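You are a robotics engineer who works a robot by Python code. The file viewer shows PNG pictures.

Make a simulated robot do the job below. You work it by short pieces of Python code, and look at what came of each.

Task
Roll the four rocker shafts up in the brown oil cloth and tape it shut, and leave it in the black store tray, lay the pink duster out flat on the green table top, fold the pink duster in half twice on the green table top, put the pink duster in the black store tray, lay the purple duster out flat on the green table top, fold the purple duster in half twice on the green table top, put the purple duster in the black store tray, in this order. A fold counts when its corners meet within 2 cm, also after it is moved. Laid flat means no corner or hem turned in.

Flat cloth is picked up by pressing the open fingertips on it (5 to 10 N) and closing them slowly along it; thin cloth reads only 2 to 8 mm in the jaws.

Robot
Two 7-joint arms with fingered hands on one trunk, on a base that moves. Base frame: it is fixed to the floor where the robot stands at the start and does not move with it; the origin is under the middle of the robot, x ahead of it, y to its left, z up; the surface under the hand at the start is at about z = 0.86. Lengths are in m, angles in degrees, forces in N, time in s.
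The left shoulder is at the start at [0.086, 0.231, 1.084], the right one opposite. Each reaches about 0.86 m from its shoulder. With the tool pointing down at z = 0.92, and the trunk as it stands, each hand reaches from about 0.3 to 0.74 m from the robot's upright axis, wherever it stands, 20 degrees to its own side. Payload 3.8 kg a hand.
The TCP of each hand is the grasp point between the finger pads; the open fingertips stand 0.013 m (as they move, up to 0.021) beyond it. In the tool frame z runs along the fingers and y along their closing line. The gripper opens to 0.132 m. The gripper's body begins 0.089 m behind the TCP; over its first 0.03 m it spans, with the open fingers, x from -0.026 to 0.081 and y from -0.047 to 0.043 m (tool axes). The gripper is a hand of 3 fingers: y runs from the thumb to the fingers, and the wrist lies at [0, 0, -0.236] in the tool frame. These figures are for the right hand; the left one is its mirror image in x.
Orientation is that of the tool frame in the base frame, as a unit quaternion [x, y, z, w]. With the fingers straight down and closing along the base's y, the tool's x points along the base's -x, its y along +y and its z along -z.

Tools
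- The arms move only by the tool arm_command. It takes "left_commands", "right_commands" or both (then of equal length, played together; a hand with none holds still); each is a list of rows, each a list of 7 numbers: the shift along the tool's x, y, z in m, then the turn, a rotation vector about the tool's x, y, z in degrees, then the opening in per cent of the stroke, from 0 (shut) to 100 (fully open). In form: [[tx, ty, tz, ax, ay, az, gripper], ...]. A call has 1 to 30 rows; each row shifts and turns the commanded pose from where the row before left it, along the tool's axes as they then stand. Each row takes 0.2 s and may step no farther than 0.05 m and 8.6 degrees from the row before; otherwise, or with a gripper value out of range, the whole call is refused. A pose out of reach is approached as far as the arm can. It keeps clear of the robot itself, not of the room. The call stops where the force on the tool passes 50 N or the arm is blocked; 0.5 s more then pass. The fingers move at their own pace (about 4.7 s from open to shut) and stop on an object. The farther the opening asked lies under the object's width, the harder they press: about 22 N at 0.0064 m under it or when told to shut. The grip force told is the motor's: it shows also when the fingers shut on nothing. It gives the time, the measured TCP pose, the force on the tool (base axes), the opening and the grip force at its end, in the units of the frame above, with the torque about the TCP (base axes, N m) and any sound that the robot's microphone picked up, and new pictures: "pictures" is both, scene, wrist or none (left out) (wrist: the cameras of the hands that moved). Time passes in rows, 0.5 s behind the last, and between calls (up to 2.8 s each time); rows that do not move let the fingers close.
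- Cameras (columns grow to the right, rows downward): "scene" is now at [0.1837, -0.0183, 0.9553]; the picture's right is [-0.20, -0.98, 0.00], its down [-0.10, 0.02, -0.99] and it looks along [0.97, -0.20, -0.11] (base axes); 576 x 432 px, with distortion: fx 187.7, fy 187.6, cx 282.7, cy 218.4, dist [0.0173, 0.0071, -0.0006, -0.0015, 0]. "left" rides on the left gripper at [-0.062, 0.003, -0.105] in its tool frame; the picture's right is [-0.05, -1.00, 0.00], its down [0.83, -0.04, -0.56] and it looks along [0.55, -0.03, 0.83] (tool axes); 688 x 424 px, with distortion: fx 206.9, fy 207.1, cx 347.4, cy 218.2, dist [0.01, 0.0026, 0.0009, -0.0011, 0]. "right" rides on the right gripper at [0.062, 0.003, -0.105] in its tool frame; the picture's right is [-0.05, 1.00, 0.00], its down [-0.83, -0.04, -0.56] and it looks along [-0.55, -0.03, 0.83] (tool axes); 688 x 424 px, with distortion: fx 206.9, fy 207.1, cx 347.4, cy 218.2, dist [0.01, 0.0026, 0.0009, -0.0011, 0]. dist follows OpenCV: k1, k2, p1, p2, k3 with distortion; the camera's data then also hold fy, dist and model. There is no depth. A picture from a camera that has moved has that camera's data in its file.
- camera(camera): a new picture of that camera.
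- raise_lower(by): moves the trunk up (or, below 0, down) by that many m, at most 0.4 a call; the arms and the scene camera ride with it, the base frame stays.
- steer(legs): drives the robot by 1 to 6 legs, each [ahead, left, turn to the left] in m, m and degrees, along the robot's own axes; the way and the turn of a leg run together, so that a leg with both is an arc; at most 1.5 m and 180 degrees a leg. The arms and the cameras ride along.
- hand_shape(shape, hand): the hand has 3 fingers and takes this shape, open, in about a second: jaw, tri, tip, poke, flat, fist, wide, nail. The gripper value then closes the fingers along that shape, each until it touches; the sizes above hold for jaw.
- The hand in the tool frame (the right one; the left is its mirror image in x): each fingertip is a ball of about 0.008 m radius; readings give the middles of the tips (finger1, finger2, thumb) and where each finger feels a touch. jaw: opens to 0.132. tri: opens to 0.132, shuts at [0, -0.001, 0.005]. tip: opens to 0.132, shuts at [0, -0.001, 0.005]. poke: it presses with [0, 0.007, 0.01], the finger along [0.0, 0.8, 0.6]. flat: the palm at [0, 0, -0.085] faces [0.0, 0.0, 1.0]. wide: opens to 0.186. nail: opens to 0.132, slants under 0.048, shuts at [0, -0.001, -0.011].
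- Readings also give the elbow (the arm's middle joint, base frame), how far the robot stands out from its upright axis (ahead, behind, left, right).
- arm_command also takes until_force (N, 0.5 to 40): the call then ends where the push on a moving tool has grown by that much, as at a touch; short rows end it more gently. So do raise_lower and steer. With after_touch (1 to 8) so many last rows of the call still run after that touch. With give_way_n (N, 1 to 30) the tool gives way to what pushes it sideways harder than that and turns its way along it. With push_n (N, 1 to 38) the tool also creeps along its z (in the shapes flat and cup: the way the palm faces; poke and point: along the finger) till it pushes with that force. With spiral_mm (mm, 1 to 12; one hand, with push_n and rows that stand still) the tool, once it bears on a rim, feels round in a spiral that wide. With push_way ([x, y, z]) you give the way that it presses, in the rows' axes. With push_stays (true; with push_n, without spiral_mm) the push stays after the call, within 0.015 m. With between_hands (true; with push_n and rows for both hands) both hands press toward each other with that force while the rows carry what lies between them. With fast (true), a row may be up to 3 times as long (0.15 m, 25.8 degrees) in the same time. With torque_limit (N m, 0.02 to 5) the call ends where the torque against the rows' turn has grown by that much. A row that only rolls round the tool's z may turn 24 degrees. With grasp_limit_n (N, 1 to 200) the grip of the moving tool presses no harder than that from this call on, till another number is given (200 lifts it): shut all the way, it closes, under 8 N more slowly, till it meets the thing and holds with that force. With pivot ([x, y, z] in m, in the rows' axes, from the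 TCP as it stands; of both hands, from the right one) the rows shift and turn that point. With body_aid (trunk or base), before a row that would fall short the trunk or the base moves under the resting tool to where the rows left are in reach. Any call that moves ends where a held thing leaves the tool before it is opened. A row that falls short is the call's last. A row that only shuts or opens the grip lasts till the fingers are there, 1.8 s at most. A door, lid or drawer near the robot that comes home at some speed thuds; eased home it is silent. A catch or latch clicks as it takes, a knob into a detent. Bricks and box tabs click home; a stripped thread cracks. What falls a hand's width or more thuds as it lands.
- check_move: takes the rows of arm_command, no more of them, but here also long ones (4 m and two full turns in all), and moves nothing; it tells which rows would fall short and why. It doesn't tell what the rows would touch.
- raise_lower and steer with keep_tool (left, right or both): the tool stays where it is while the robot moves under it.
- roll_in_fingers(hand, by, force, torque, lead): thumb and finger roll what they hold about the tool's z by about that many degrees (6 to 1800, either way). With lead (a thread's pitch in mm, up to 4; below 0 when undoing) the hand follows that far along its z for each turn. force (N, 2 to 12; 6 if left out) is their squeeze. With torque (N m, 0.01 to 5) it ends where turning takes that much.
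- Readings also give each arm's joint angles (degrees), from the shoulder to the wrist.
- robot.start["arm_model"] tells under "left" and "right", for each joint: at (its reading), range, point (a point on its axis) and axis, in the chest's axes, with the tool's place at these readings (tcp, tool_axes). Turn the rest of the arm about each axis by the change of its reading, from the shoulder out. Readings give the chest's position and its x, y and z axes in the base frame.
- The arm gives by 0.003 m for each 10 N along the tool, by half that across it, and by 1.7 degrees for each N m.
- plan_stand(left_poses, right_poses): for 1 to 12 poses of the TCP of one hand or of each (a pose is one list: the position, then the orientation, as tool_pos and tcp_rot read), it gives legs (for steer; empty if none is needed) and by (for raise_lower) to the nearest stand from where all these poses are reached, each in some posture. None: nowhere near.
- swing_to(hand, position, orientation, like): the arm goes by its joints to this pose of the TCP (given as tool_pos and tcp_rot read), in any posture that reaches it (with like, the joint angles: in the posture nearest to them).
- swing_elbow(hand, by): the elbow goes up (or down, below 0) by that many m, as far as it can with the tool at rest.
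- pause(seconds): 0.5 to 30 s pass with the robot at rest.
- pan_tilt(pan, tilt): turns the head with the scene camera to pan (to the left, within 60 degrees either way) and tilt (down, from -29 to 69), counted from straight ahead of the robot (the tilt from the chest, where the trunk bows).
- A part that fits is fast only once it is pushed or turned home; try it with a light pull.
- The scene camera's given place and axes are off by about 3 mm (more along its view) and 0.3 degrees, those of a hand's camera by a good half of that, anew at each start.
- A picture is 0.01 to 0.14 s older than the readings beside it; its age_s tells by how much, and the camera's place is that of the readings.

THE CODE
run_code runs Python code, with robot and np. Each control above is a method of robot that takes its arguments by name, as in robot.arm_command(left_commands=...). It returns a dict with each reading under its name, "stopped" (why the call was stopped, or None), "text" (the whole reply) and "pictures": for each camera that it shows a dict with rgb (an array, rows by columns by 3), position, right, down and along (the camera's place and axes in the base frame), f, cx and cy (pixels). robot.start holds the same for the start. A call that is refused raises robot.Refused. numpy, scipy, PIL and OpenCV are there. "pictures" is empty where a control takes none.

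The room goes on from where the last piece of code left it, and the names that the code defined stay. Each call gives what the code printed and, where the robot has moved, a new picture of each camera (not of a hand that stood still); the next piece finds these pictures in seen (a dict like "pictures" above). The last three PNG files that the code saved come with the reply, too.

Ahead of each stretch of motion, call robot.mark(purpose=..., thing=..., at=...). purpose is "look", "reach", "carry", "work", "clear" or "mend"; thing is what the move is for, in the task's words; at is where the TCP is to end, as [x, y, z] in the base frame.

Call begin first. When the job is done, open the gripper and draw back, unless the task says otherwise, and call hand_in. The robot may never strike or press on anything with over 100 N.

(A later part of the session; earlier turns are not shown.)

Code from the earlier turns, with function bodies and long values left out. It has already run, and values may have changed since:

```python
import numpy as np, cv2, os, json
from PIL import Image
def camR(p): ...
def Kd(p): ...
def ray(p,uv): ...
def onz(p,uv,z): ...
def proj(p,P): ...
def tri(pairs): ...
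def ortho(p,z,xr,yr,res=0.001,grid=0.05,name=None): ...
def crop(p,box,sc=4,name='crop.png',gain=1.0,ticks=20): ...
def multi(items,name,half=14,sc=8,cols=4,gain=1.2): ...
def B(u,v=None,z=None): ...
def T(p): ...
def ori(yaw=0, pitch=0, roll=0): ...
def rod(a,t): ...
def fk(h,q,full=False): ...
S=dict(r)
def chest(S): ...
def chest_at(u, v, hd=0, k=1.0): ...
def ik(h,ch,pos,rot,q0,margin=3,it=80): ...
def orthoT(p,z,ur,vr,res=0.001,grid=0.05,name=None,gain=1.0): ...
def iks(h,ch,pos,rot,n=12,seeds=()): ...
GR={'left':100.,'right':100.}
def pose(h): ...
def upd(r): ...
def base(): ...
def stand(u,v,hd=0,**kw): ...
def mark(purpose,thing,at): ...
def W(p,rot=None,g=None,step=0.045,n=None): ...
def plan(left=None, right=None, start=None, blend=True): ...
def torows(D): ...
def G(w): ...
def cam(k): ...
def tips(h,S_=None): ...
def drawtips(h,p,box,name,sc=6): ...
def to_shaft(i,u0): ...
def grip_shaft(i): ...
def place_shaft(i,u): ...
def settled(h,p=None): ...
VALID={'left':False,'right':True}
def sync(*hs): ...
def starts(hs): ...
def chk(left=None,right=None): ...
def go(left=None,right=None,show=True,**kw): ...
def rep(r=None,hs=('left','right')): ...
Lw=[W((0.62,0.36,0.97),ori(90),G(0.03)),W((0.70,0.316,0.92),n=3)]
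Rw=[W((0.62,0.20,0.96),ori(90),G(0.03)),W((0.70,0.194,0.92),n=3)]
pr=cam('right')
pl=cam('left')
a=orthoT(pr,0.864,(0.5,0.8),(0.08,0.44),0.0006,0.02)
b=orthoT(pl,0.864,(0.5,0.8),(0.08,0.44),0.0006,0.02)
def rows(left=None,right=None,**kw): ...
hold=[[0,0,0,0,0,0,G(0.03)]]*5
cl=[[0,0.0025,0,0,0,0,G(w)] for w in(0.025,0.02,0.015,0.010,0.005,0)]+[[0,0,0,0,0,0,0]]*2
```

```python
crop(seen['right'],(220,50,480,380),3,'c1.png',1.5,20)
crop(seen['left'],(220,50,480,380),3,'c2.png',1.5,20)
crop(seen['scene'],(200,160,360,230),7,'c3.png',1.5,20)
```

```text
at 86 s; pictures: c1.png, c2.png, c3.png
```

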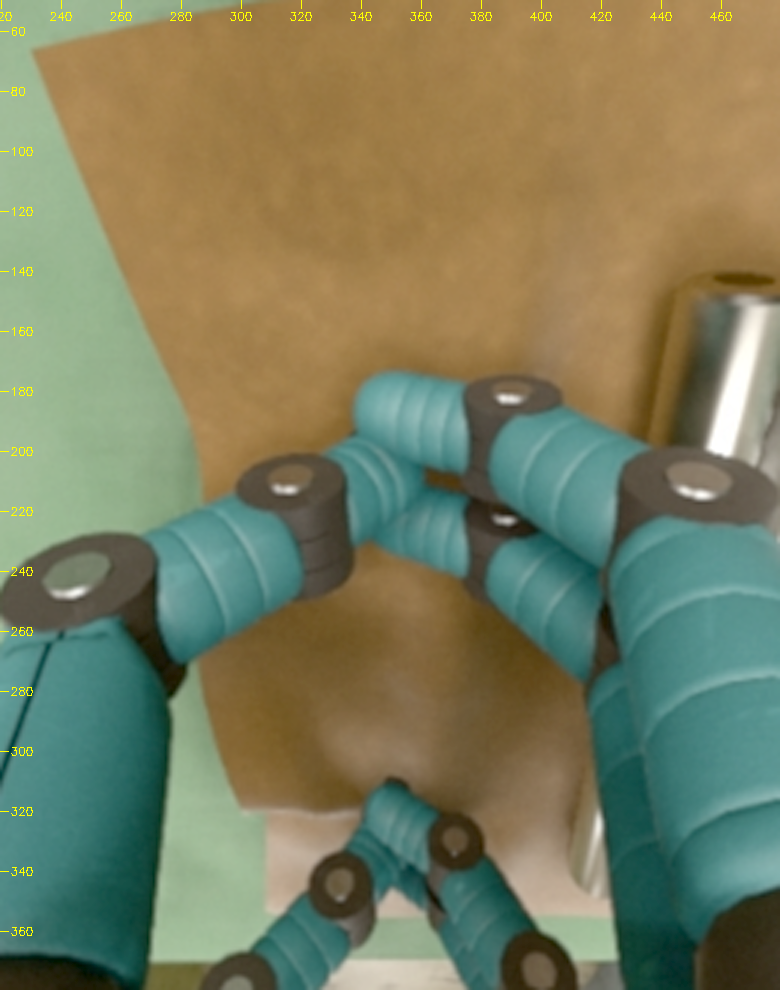

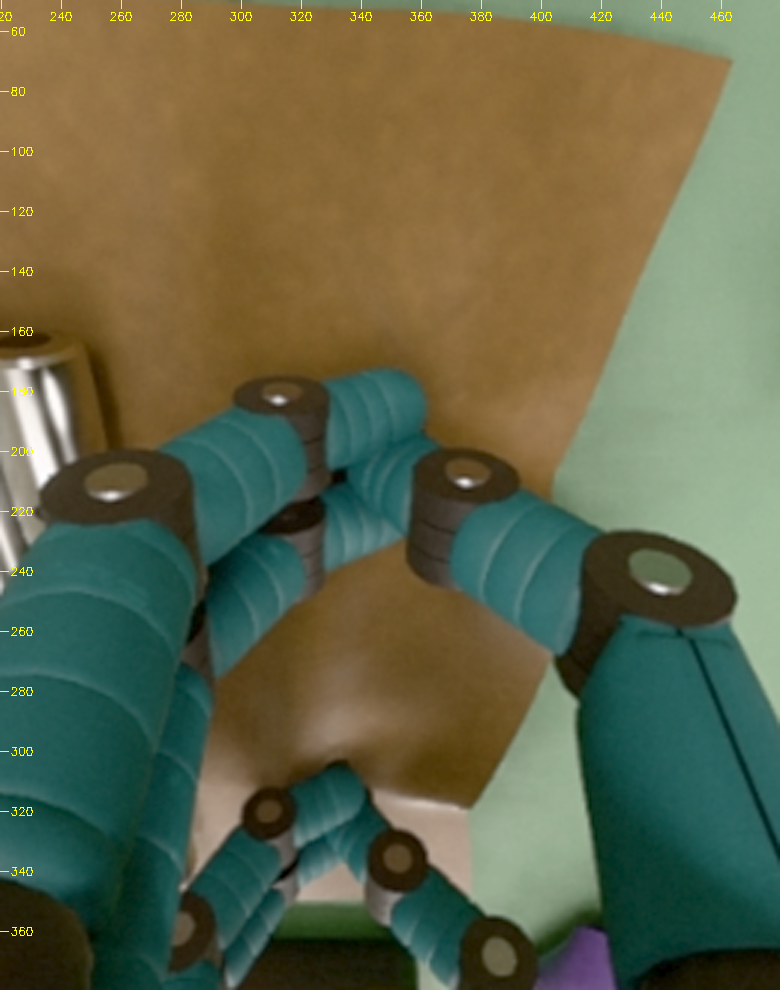

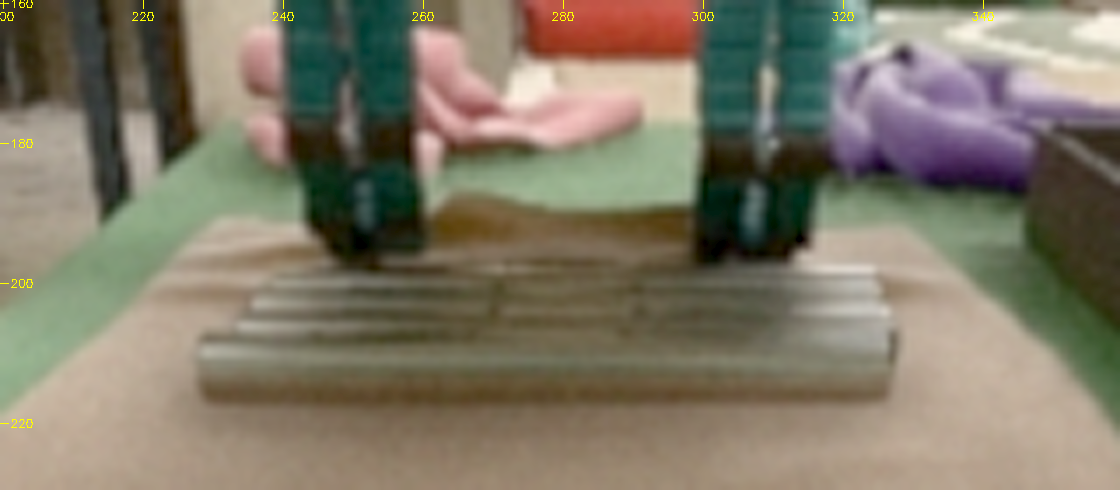

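```python
pL,pR=pose('left')[0],pose('right')[0]
r=go([W(pL+[-0.006,0,0.03],ori(90),step=0.008)],[W(pR+[-0.006,0,0.03],ori(90),step=0.008)])
crop(seen['scene'],(200,140,360,230),7,'c3.png',1.5,20)
print(S['left_fingertips'],S['right_fingertips'])
```

```text
t 87.1 stopped: stopped in row 3 (right hand): the held thing left the tool; the commanded pose is now the measured one
 left: T[0.6779 0.3162 0.8841] z[ 0.  0. -1.] y[-1. -0. -0.] F[ 0.   0.  -0.1] w0.0 gf22.3 q[113, 30, -93, 49, -73, 80, 41]
 right: T[0.6752 0.1941 0.8873] z[-0.01  0.   -1.  ] y[-1.   -0.    0.01] F[ 0.1 -0.7  0.1] w0.0 gf13.9 q[104, 27, -68, 48, 84, -92, -138]
[[-0.0122, 0.0016, 0.0037], [0.0116, 0.0014, 0.0047], [-0.0003, -0.0013, 0.0035]] [[0.0118, 0.0042, 0.0053], [-0.0124, 0.0055, 0.005], [0.0002, -0.0041, 0.0025]]
at 88 s; pictures: scene, right, left, c3.png
```

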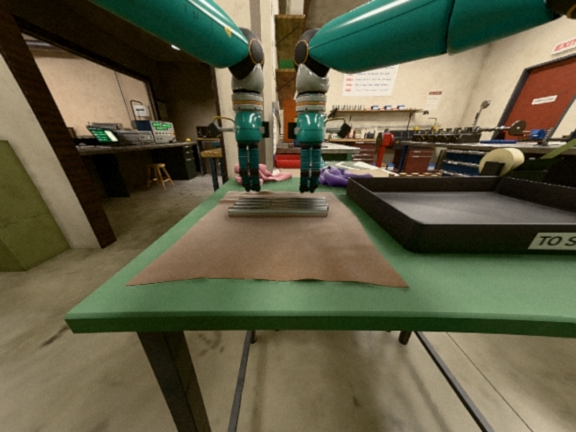

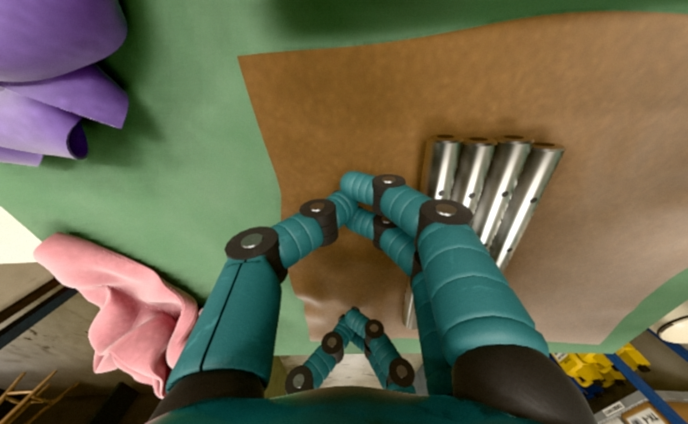

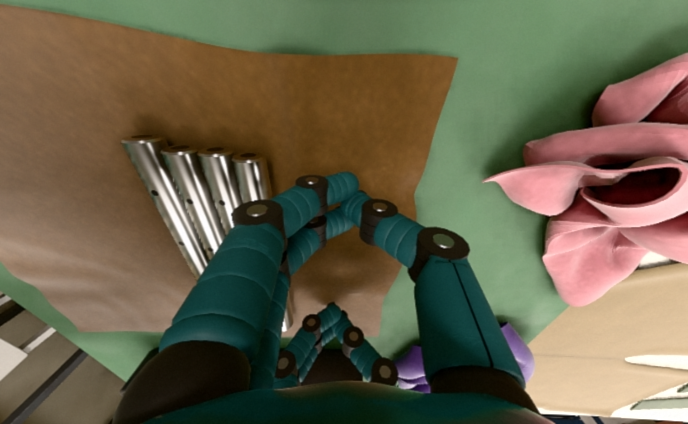

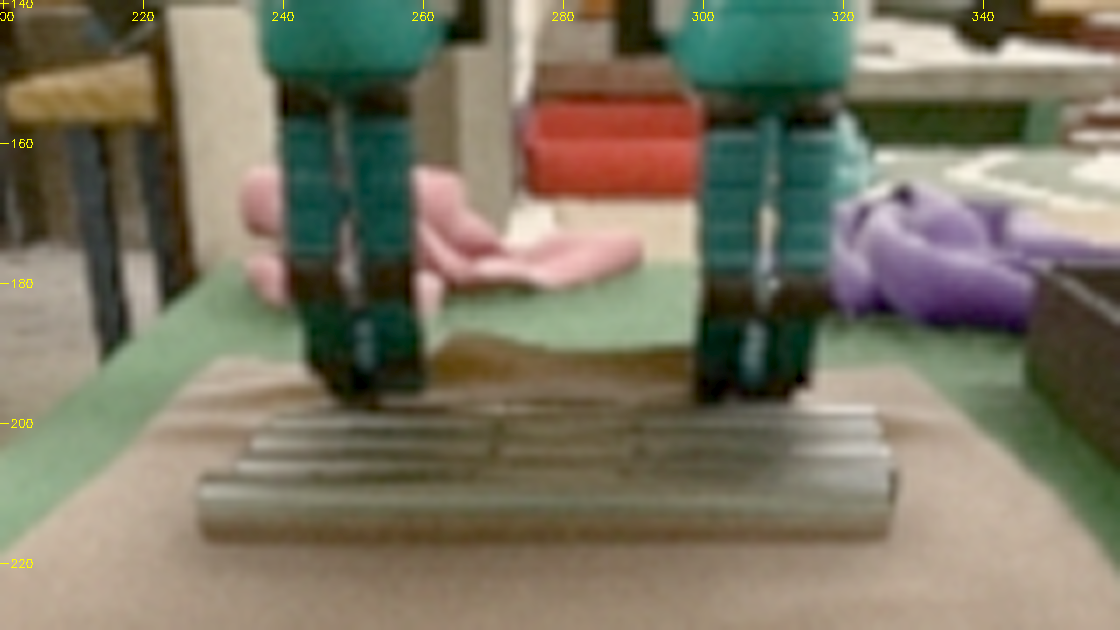

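```python
pr=cam('right');pl=cam('left');ps=cam('scene')
a=orthoT(pr,0.863,(0.5,0.8),(0.08,0.44),0.0006,0.02);b=orthoT(pl,0.860,(0.5,0.8),(0.08,0.44),0.0006,0.02)
Image.fromarray(np.hstack([b,a])).save('o.png')
crop(ps,(120,160,420,300),4,'c3.png',1.2,20)
crop(pl,(420,40,688,330),4,'c2.png',1.0,20)
```

```text
at 88 s; pictures: o.png, c3.png, c2.png
```

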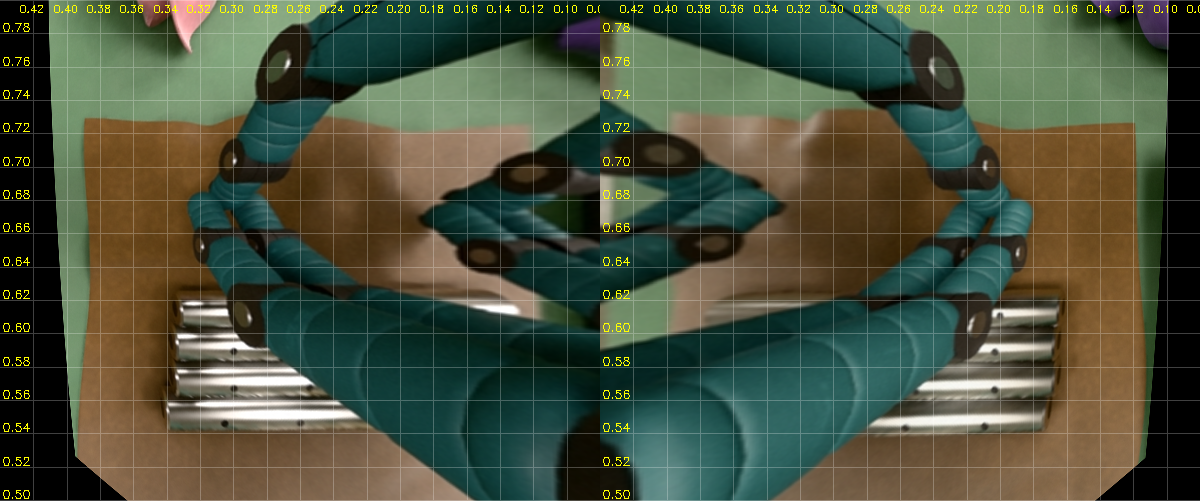

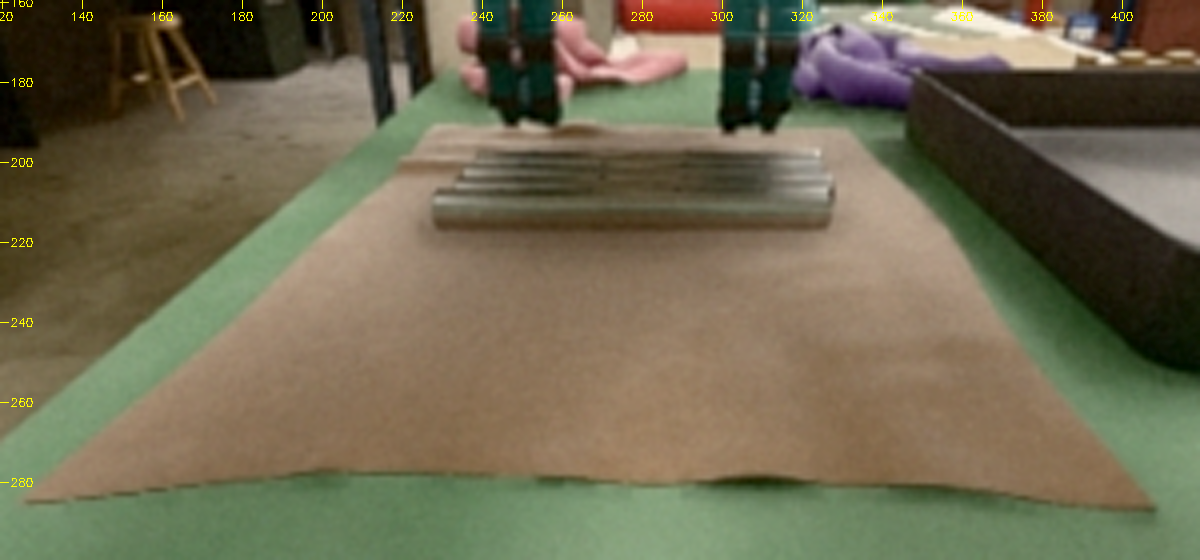

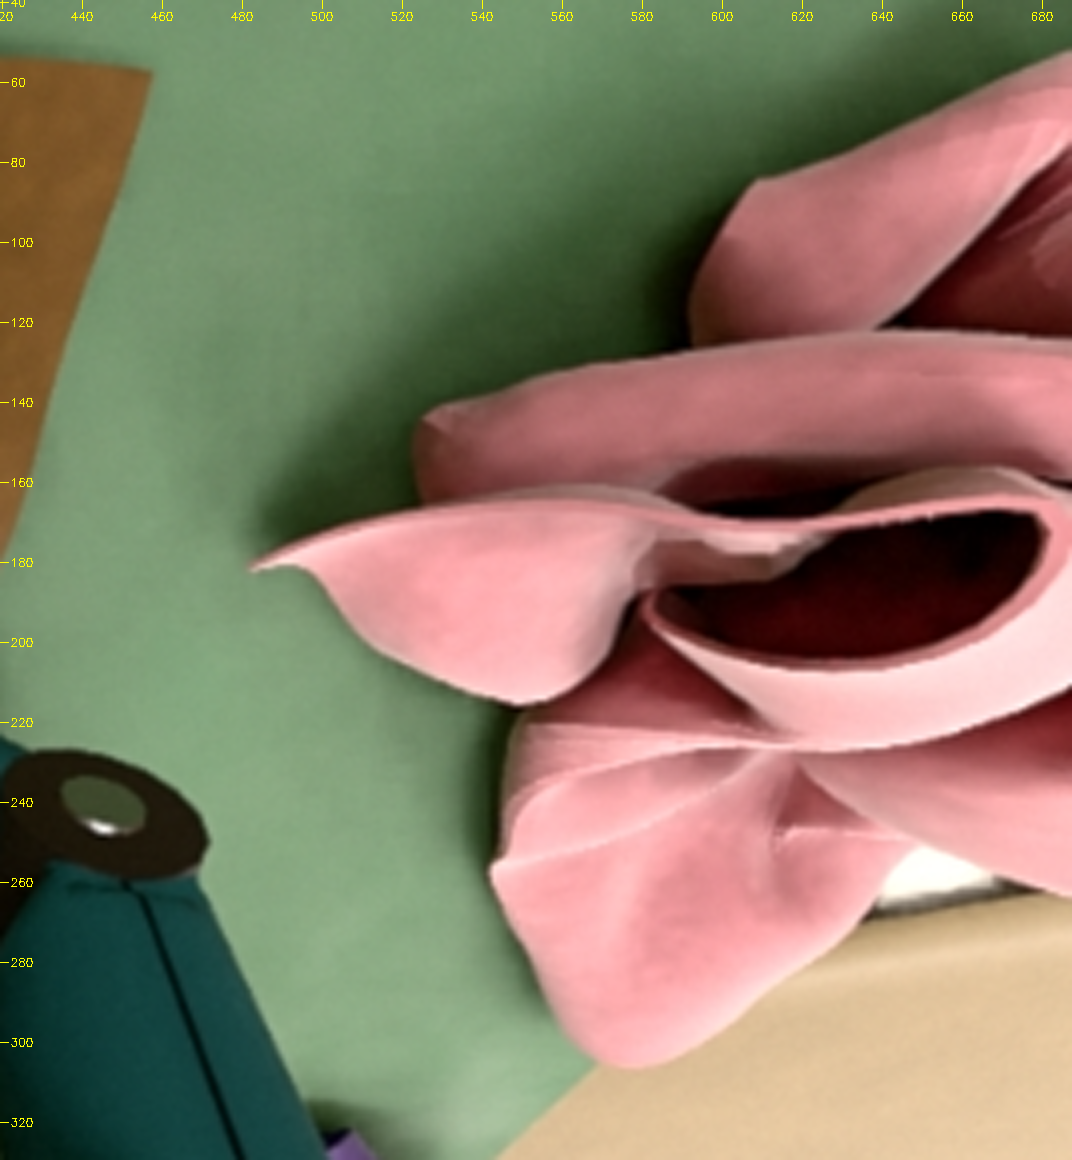

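```python
mark('mend','brown oil cloth',(0.679,0.194,0.872))
r=go([W((0.6815,0.316,0.89),ori(90),G(0.062),n=1),W((0.6815,0.316,0.875),n=3)],[W((0.679,0.194,0.893),ori(90),G(0.062),n=1),W((0.679,0.194,0.878),n=3)])
hold=[[0,0,0,0,0,0,G(0.062)]]*4
r=rows(hold,hold,push_n=8)
print(T(S['left_wrist_torque']),T(S['right_wrist_torque']),S['left_fingertips'],S['right_fingertips'])
cl=[[0,0.0013,0,0,0,0,G(w)] for w in np.linspace(0.0586,0.028,10)]
r=rows(cl,cl,push_n=8)
print(T(S['left_wrist_torque']),T(S['right_wrist_torque']),S['left_fingertips'],S['right_fingertips'])
```

```text
t 89.3 stopped: None
 left: T[0.6809 0.3167 0.8747] z[-0.  0. -1.] y[-1. -0.  0.] F[-0.   0.2  0. ] w0.0618 gf0.0 q[112, 29, -94, 46, -74, 80, 40]
 right: T[0.6794 0.1939 0.8779] z[ 0.  0. -1.] y[-1.  0. -0.] F[-0.  -0.3 -0.1] w0.0614 gf0.0 q[104, 26, -68, 46, 83, -90, -138]
t 90.6 stopped: None
 left: T[0.6811 0.3157 0.8693] z[-0.  0. -1.] y[-1. -0.  0.] F[0.1 0.7 9. ] w0.0618 gf0.1 q[112, 28, -93, 45, -73, 80, 39]
 right: T[0.6785 0.1936 0.874 ] z[-0.  0. -1.] y[-1. -0.  0.] F[ 1.2 -0.9  9. ] w0.0611 gf0.0 q[103, 26, -68, 45, 83, -90, -139]
  > right_touch: [-, [-0.0118, 0.0529, -0.0016], -]
[ 0.01394034  0.32727002 -0.02      ] [0.06147652 0.34571757 0.02      ] [[-0.0114, 0.0392, 0.0042], [0.0116, 0.0387, 0.0045], [-0.0002, -0.0397, 0.0041]] [[0.0119, 0.0384, 0.0058], [-0.0121, 0.038, 0.0061], [0.0, -0.0395, 0.0043]]
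t 92.7 stopped: stopped in row 8 (right hand): the held thing left the tool; the commanded pose is now the measured one
 left: T[0.6745 0.315  0.8685] z[-0.  0. -1.] y[-1.  0.  0.] F[-0.4 -0.1  0. ] w0.0263 gf14.1 q[112, 30, -94, 50, -74, 79, 42]
 right: T[0.6705 0.1953 0.8745] z[-0.  0. -1.] y[-1.  0.  0.] F[ 0.6 -0.6  3.9] w0.0337 gf0.0 q[103, 27, -68, 50, 83, -91, -136]
[ 0.00046465 -0.06082585  0.        ] [ 0.08991448  0.06644838 -0.01      ] [[-0.0114, 0.0138, 0.0017], [0.0116, 0.0144, 0.002], [-0.0003, -0.0121, -0.0005]] [[0.0114, 0.0254, 0.0049], [-0.0118, 0.0238, 0.0057], [-0.0005, -0.0261, 0.0041]]
at 93 s; pictures: scene, right, left
```

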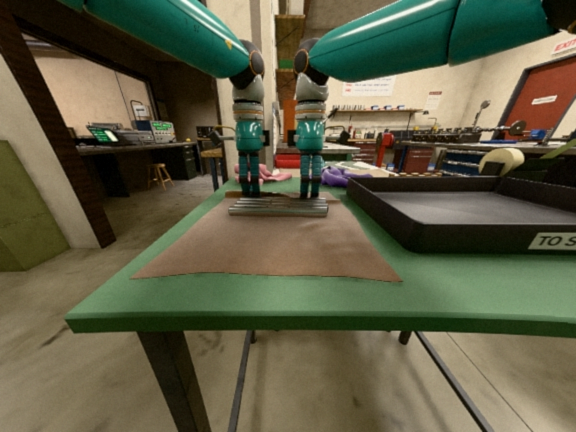

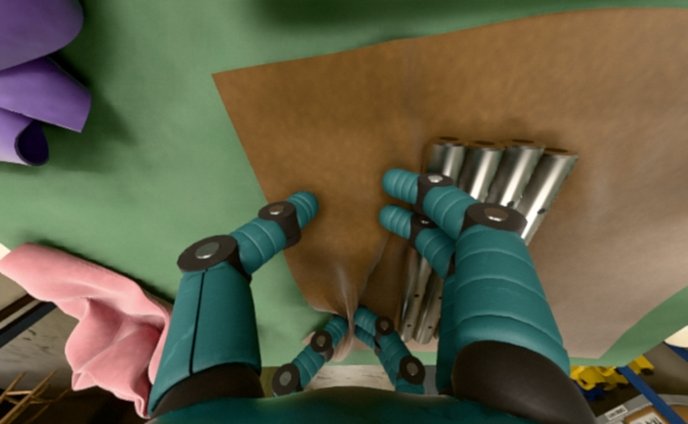

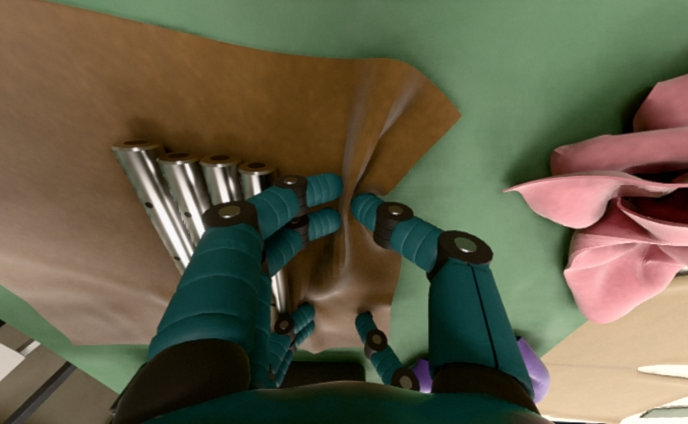

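```python
pr=cam('right');pl=cam('left');ps=cam('scene')
a=orthoT(pr,0.863,(0.5,0.8),(0.08,0.44),0.0006,0.02);b=orthoT(pl,0.860,(0.5,0.8),(0.08,0.44),0.0006,0.02)
Image.fromarray(np.hstack([b,a])).save('o.png')
crop(pr,(220,150,460,380),4,'c1.png',1.4,20)
crop(pl,(240,40,480,360),3,'c2.png',1.4,20)
print(S['text'])
```

```text
time: 92.7
left_tool_pos: [0.7186, 0.1943, 0.8685]
left_tcp_rot: [-0.643, 0.765, 0.001, 0.0]
left_contact_force: [-0.4, 0.0, 0.0]
left_wrist_torque: [-0.01, -0.06, 0.0]
left_gripper_width: 0.0263
left_grip_force: 14.1
left_shape: jaw
left_fingertips: [[-0.0114, 0.0138, 0.0017], [0.0116, 0.0144, 0.002], [-0.0003, -0.0121, -0.0005]]
left_joint angles: [112.1, 29.7, -93.5, 49.6, -73.8, 78.7, 41.5]
left_elbow: [0.514, 0.406, 1.155]
right_tool_pos: [0.6941, 0.0771, 0.8745]
right_tcp_rot: [-0.643, 0.766, 0.002, 0.0]
right_contact_force: [0.5, -0.7, 3.9]
right_wrist_torque: [0.1, 0.05, -0.01]
right_gripper_width: 0.0337
right_grip_force: 0.0
right_shape: jaw
right_fingertips: [[0.0114, 0.0254, 0.0049], [-0.0118, 0.0238, 0.0057], [-0.0005, -0.0261, 0.0041]]
right_joint angles: [102.8, 27.3, -67.7, 49.9, 83.3, -90.6, -136.2]
right_elbow: [0.4321, -0.0649, 1.111]
left joints allow a turn about the tool's z of: [210.0, -130.0]
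right joints allow a turn about the tool's z of: [310.0, -30.0]
trunk travel left (down, up): [-0.425, 0.057]
robot x, y, heading: [0.0868, 0.2366, -10.0]
stands out: [0.7, 0.28, 0.32, 0.32]
chest position: [0.1093, 0.2336, 1.1278]
chest axes: [[0.9255, -0.1601, -0.3433], [0.1705, 0.9854, 0.0], [0.3382, -0.0585, 0.9392]]
head pan, tilt: [0.0, 24.1]
stopped in row 8 (right hand): the held thing left the tool; the commanded pose is now the measured one
at 94 s; pictures: o.png, c1.png, c2.png
```

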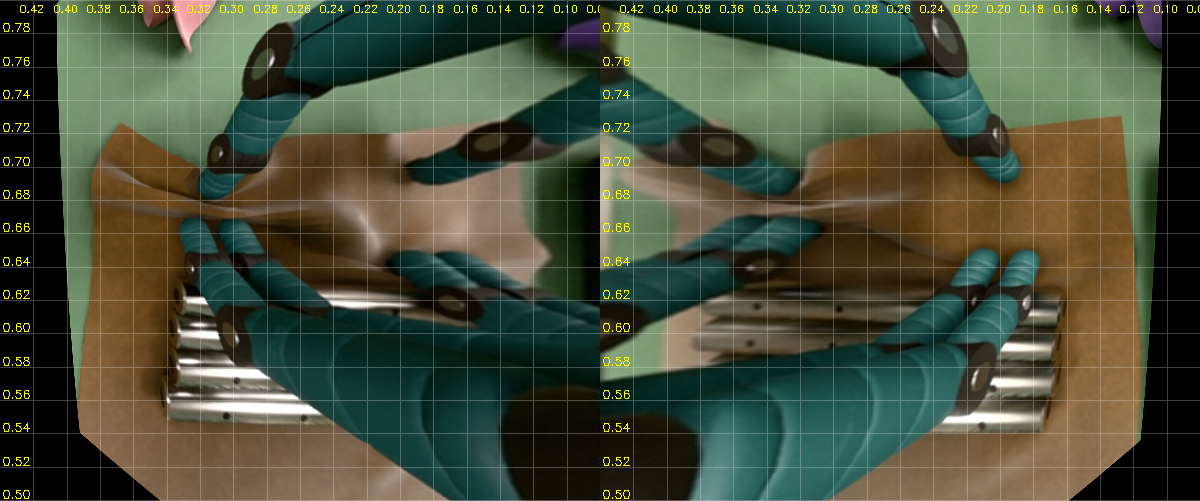

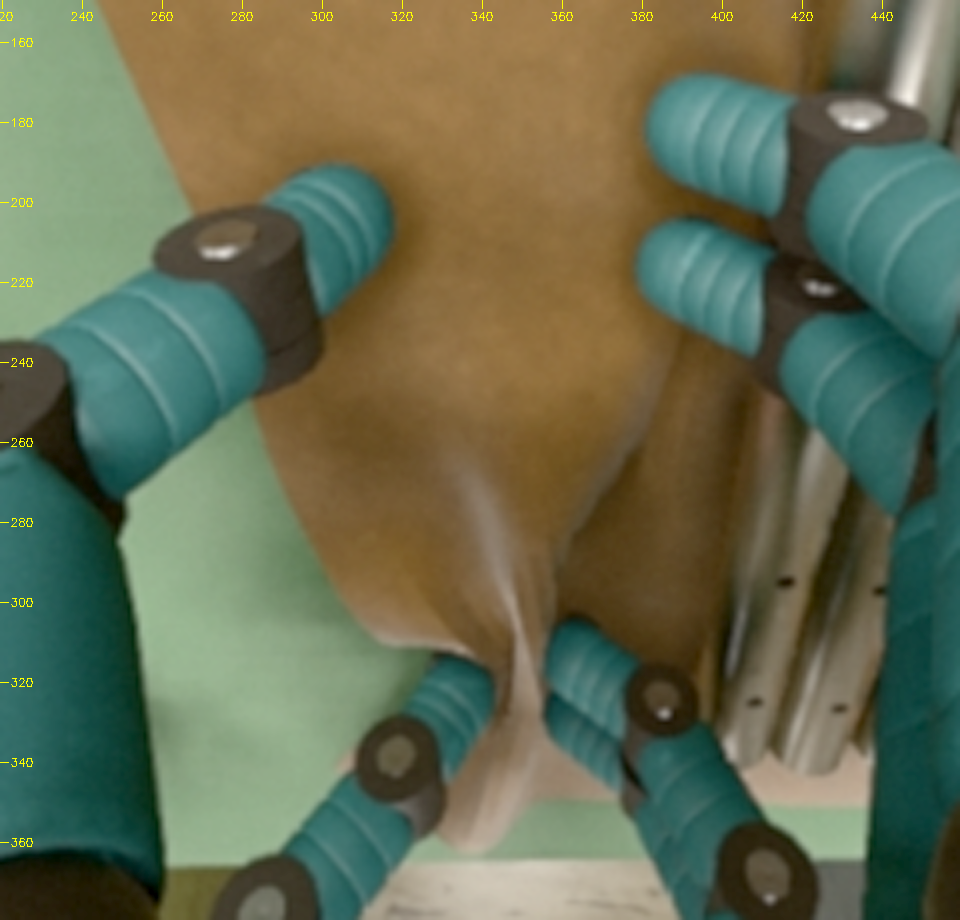

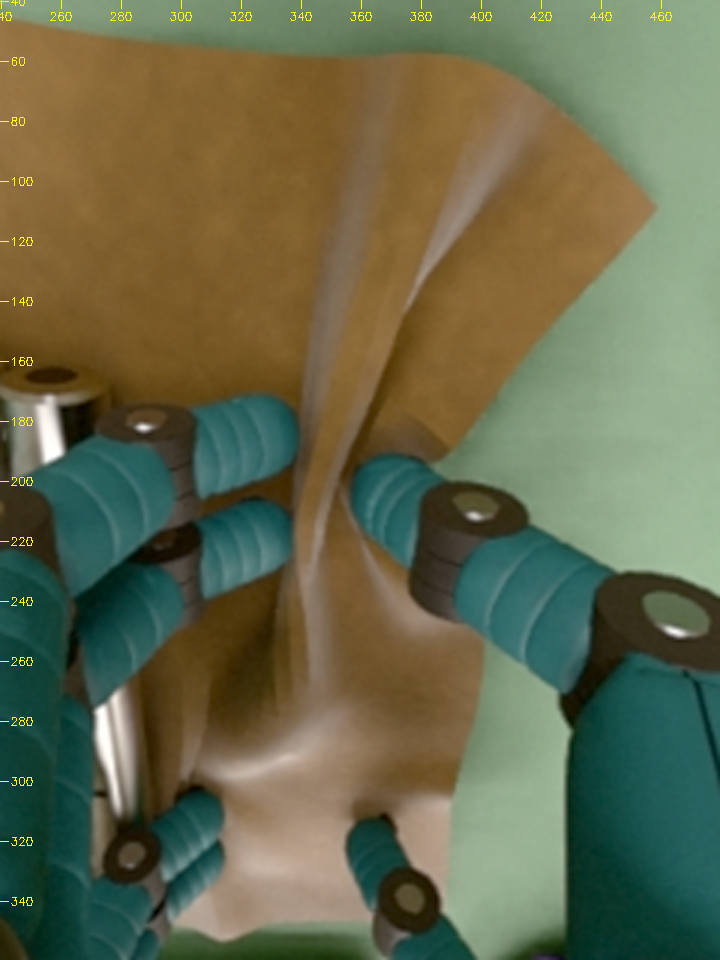

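```python
r=go([W(None,None,0,n=4)],[W((0.677,0.197,0.892),ori(90,-2),G(0.058),n=4)])
print(S['left_fingertips'])
pr=cam('right');pl=cam('left')
a=orthoT(pr,0.863,(0.5,0.8),(0.08,0.44),0.0006,0.02);b=orthoT(pl,0.860,(0.5,0.8),(0.08,0.44),0.0006,0.02)
Image.fromarray(np.hstack([b,a])).save('o.png')
```

```text
t 95.0 stopped: None
 left: T[0.6743 0.315  0.8691] z[-0. -0. -1.] y[-1. -0.  0.] F[-1.3  0.2  0.2] w0.0074 gf21.9 q[112, 30, -94, 50, -74, 79, 42]
 right: T[0.6761 0.1966 0.8895] z[-0.03  0.   -1.  ] y[-1.   -0.    0.03] F[-0.  -0.4  0.1] w0.0581 gf0.1 q[105, 25, -67, 43, 84, -93, -140]
[[-0.0116, 0.0077, 0.0028], [0.0123, 0.0074, 0.0035], [-0.0004, -0.005, 0.0015]]
at 95 s; pictures: scene, right, left, o.png
```

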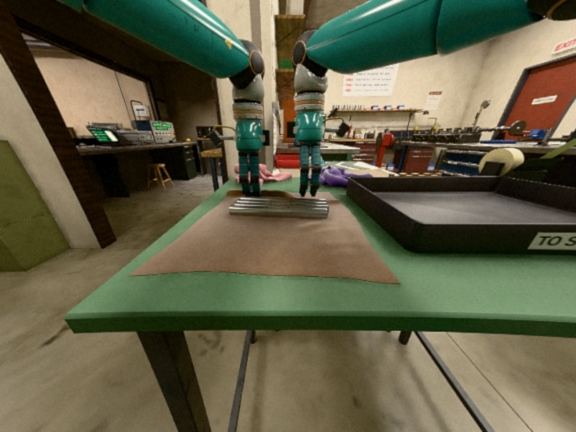

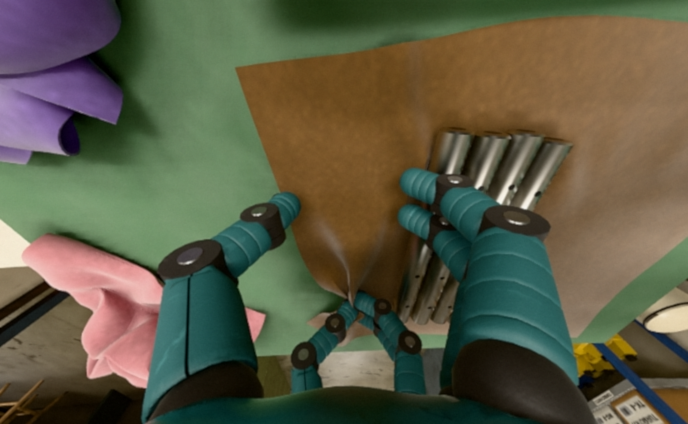

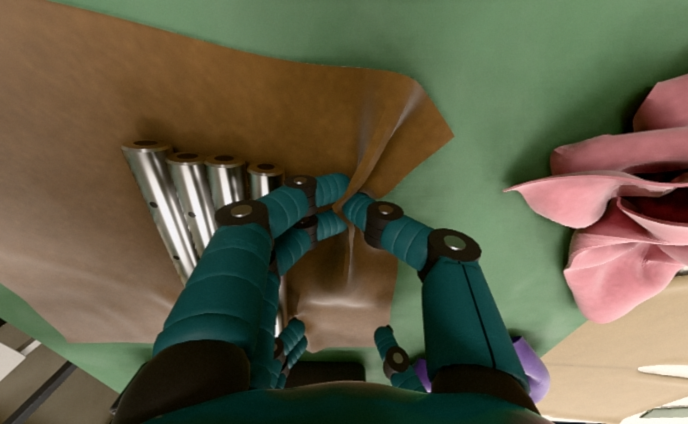

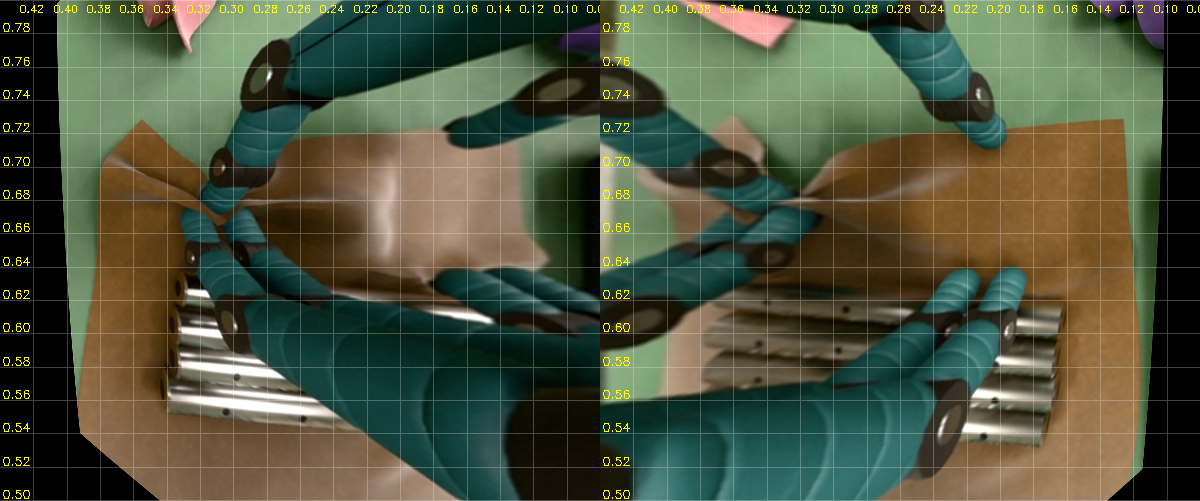

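```python
r=go(right=[W((0.677,0.2,0.877),ori(90,-2),G(0.058),n=3)],show=False)
hold=[[0,0,0,0,0,0,G(0.058)]]*4
r=rows(None,hold,push_n=8)
print(T(S['right_wrist_torque']),S['right_fingertips'])
cl=[[0,0.0012,0,0,0,0,G(w)] for w in np.linspace(0.0545,0.0,16)]+[[0,0,0,0,0,0,0]]
r=rows(None,cl,push_n=8)
print(T(S['right_wrist_torque']),S['right_fingertips'])
```

```text
t 96.9 stopped: None
 right: T[0.6772 0.2    0.8741] z[-0.02  0.   -1.  ] y[-1.    0.    0.02] F[-1.1 -1.7  8. ] w0.0577 gf0.2 q[104, 24, -67, 42, 83, -91, -140]
  > right_touch: [-, -, [-0.0043, -0.0411, 0.0145]]
[ 0.05799124 -0.27411132 -0.04      ] [[0.0122, 0.0373, 0.0052], [-0.012, 0.0372, 0.0044], [-0.0003, -0.0373, 0.0044]]
t 100.7 stopped: None
 right: T[0.6579 0.1997 0.8714] z[-0.03  0.   -1.  ] y[-1.    0.    0.03] F[1.6 0.6 8.2] w0.0074 gf22.0 q[102, 27, -67, 52, 83, -92, -134]
[ 0.03768508  0.01672826 -0.01      ] [[0.0124, 0.007, 0.0025], [-0.012, 0.0061, 0.0021], [-0.0004, -0.0048, 0.0001]]
at 101 s; pictures: scene, right
```

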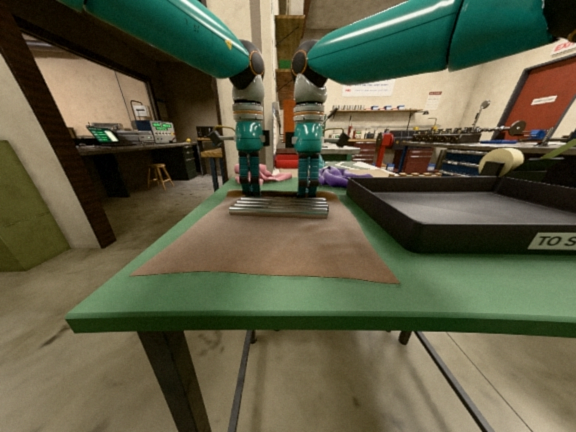

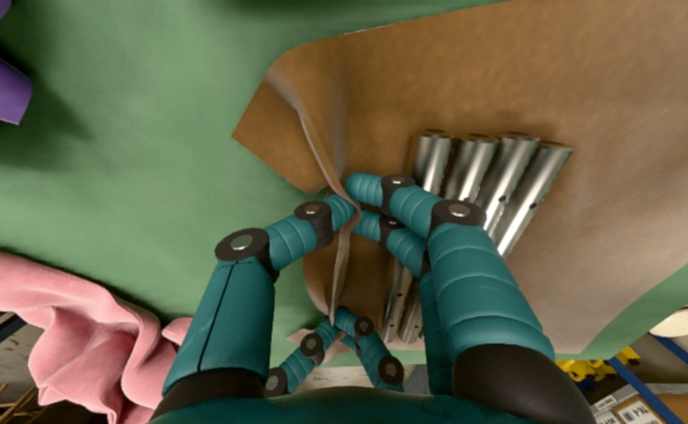

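```python
mark('work','brown oil cloth',(0.57,0.197,0.905))
Lw=[W((0.662,0.315,0.895),ori(90,0),n=3),W((0.64,0.315,0.910),ori(90,8),n=3),W((0.61,0.315,0.908),ori(90,16),n=3),W((0.575,0.315,0.902),ori(90,28),n=4)]
Rw=[W((0.647,0.198,0.899),ori(90,0),n=3),W((0.627,0.197,0.914),ori(90,8),n=3),W((0.60,0.196,0.912),ori(90,16),n=3),W((0.569,0.195,0.906),ori(90,28),n=4)]
if chk(Lw,Rw): r=go(Lw,Rw)
ps=cam('scene');crop(ps,(170,120,400,260),5,'c3.png',1.3,20)
```

```text
13 ['every row is in reach']
t 103.8 stopped: None
 left: T[0.5753 0.3151 0.9019] z[ 0.47 -0.   -0.88] y[-0.88  0.   -0.47] F[ 0.1 -1.2 -0.1] w0.007 gf22.2 q[122, 50, -102, 113, -112, 65, 98]
 right: T[0.569  0.1949 0.902 ] z[ 0.46 -0.01 -0.89] y[-0.89 -0.01 -0.46] F[ 0.5  1.  -0.2] w0.0052 gf21.9 q[97, 46, -70, 113, 58, -90, -93]
at 104 s; pictures: scene, right, left, c3.png
```

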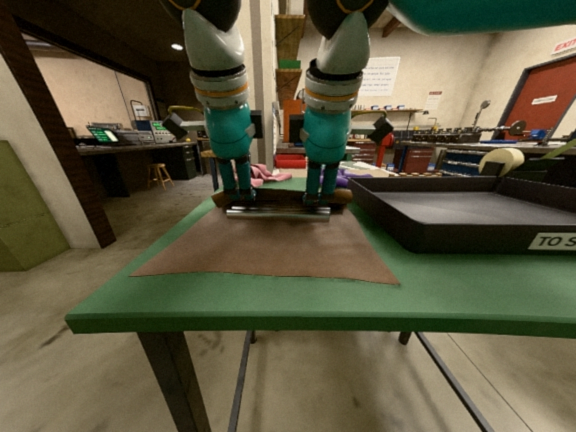

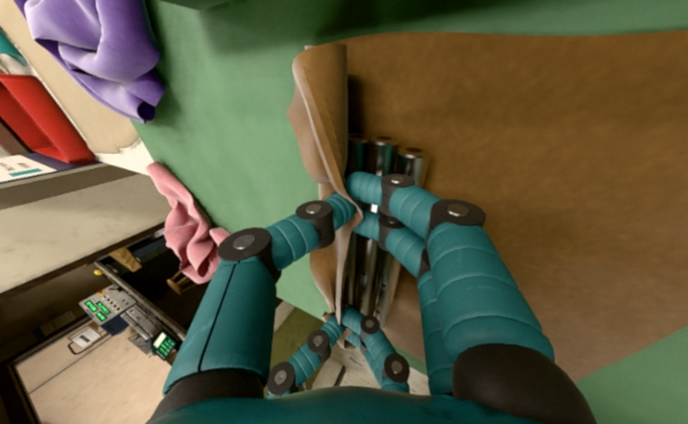

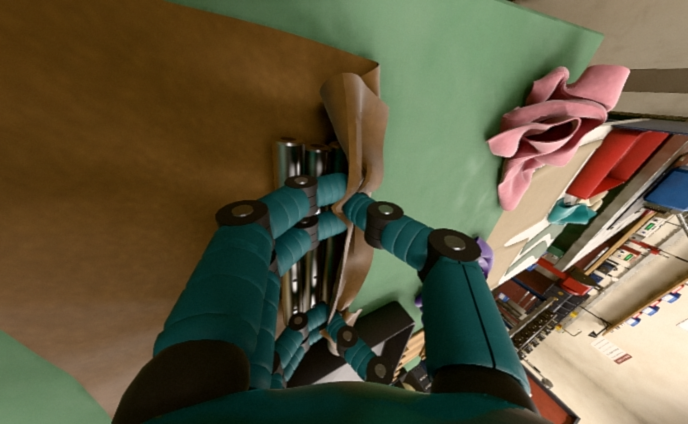

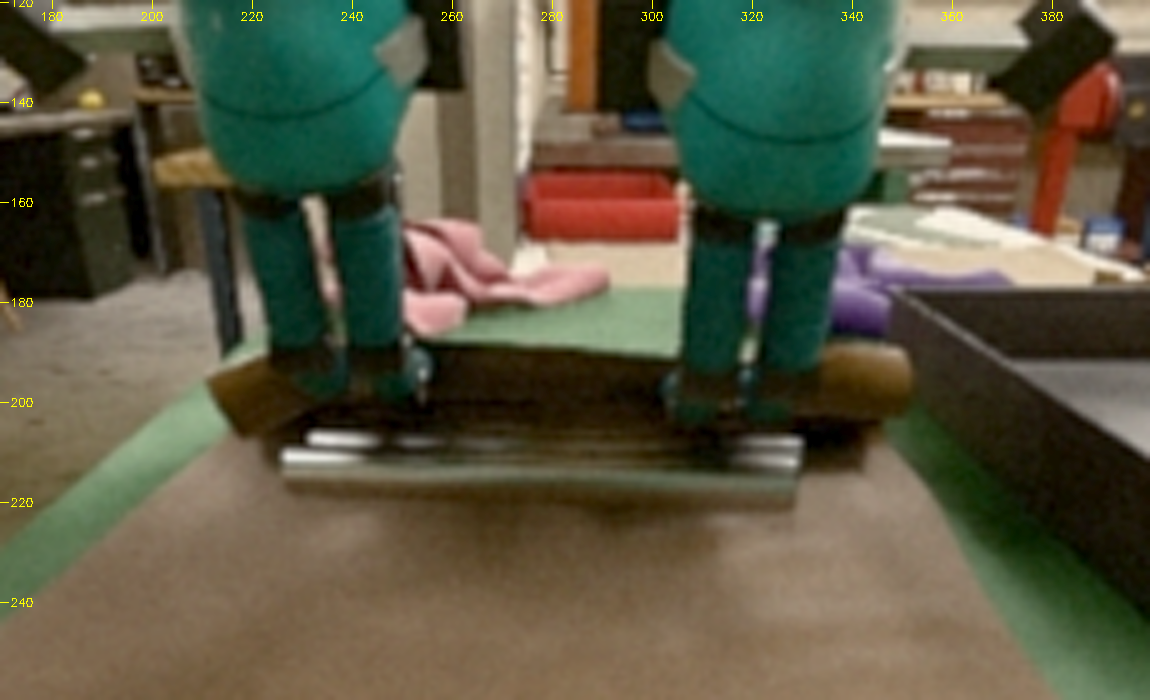

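```python
mark('work','brown oil cloth',(0.526,0.196,0.90))
Lw=[W((0.527,0.314,0.897),ori(90,42),n=6)]
Rw=[W((0.526,0.196,0.901),ori(90,42),n=6)]
if chk(Lw,Rw): r=go(Lw,Rw)
A1={k:cam(k) for k in('scene','left','right')}
Image.fromarray(np.hstack([crop(A1['left'],(200,0,480,400),2,None,1.3),crop(A1['right'],(200,0,480,400),2,None,1.3)])).save('c1.png')
```

```text
6 ['every row is in reach']
t 105.9 stopped: None
 left: T[0.5267 0.3139 0.8968] z[ 0.67 -0.   -0.74] y[-0.74 -0.01 -0.67] F[ 0.1 -0.2  0.3] w0.007 gf21.9 q[120, 47, -106, 130, -135, 78, 122]
 right: T[0.5258 0.1956 0.8972] z[ 0.66 -0.   -0.75] y[-0.75 -0.   -0.66] F[ 0.7 -0.3 -0.4] w0.0052 gf22.0 q[94, 45, -77, 129, 39, -98, -78]
at 107 s; pictures: scene, right, left, c1.png
```

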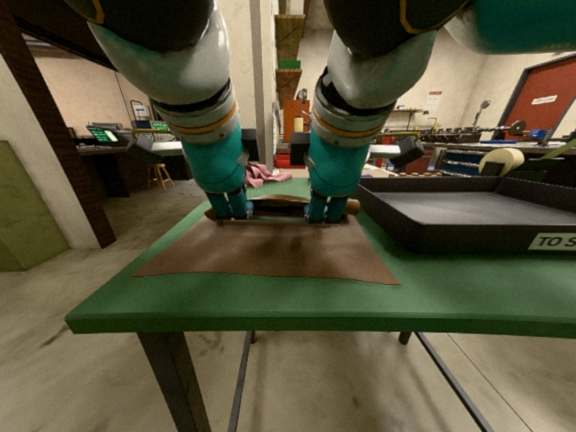

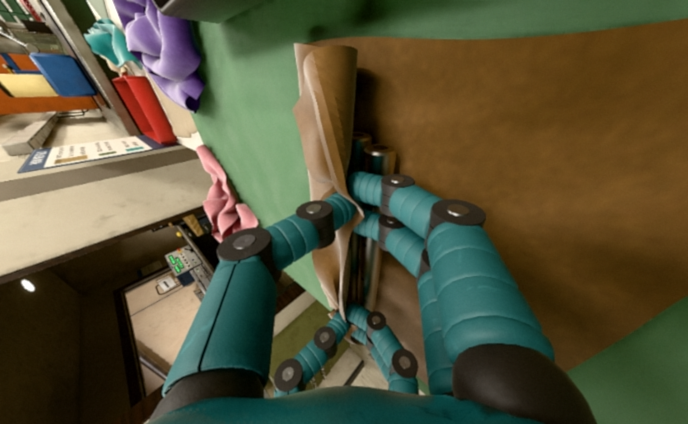

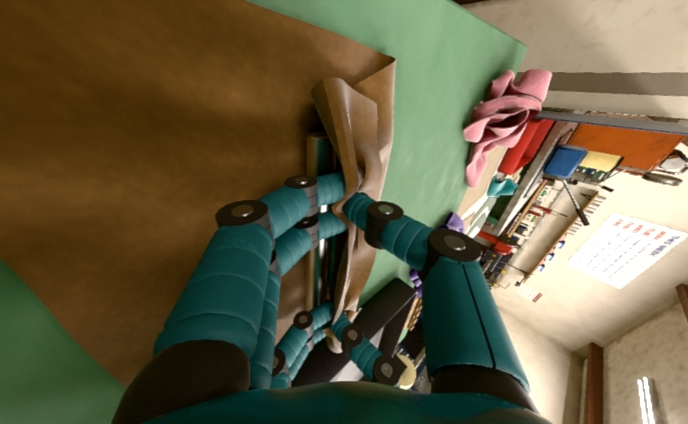

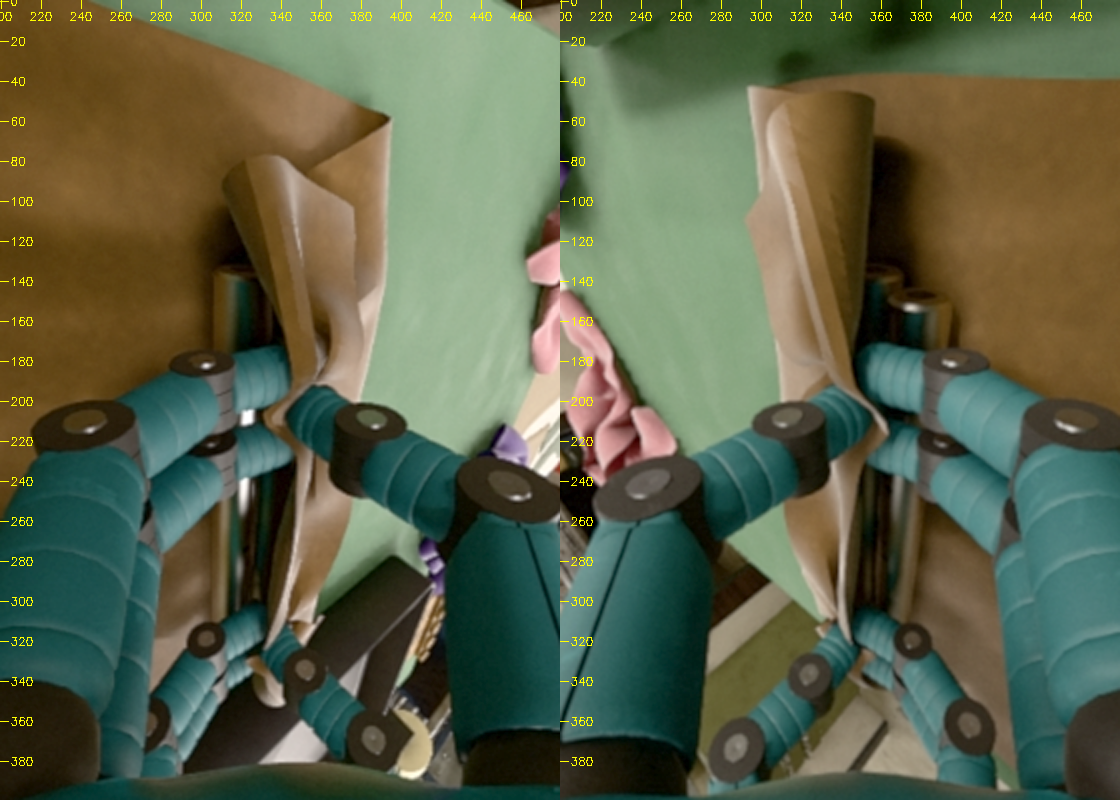

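```python
sync()
print(T(onz(A1['right'],[(379,156),(379,200),(372,290),(358,145)],0.872)))
print(T(onz(A1['left'],[(320,140),(319,250),(316,290)],0.868)))
crop(A1['scene'],(190,160,380,250),6,'c3.png',1.5,20)
```

```text
[[0.52225911 0.17095105 0.872     ]
 [0.52106354 0.19979398 0.872     ]
 [0.52487103 0.29526623 0.872     ]
 [0.53795884 0.16672436 0.872     ]]
[[0.52883089 0.34507172 0.868     ]
 [0.52609911 0.25934267 0.868     ]
 [0.52169393 0.21213299 0.868     ]]
at 107 s; pictures: c3.png
```

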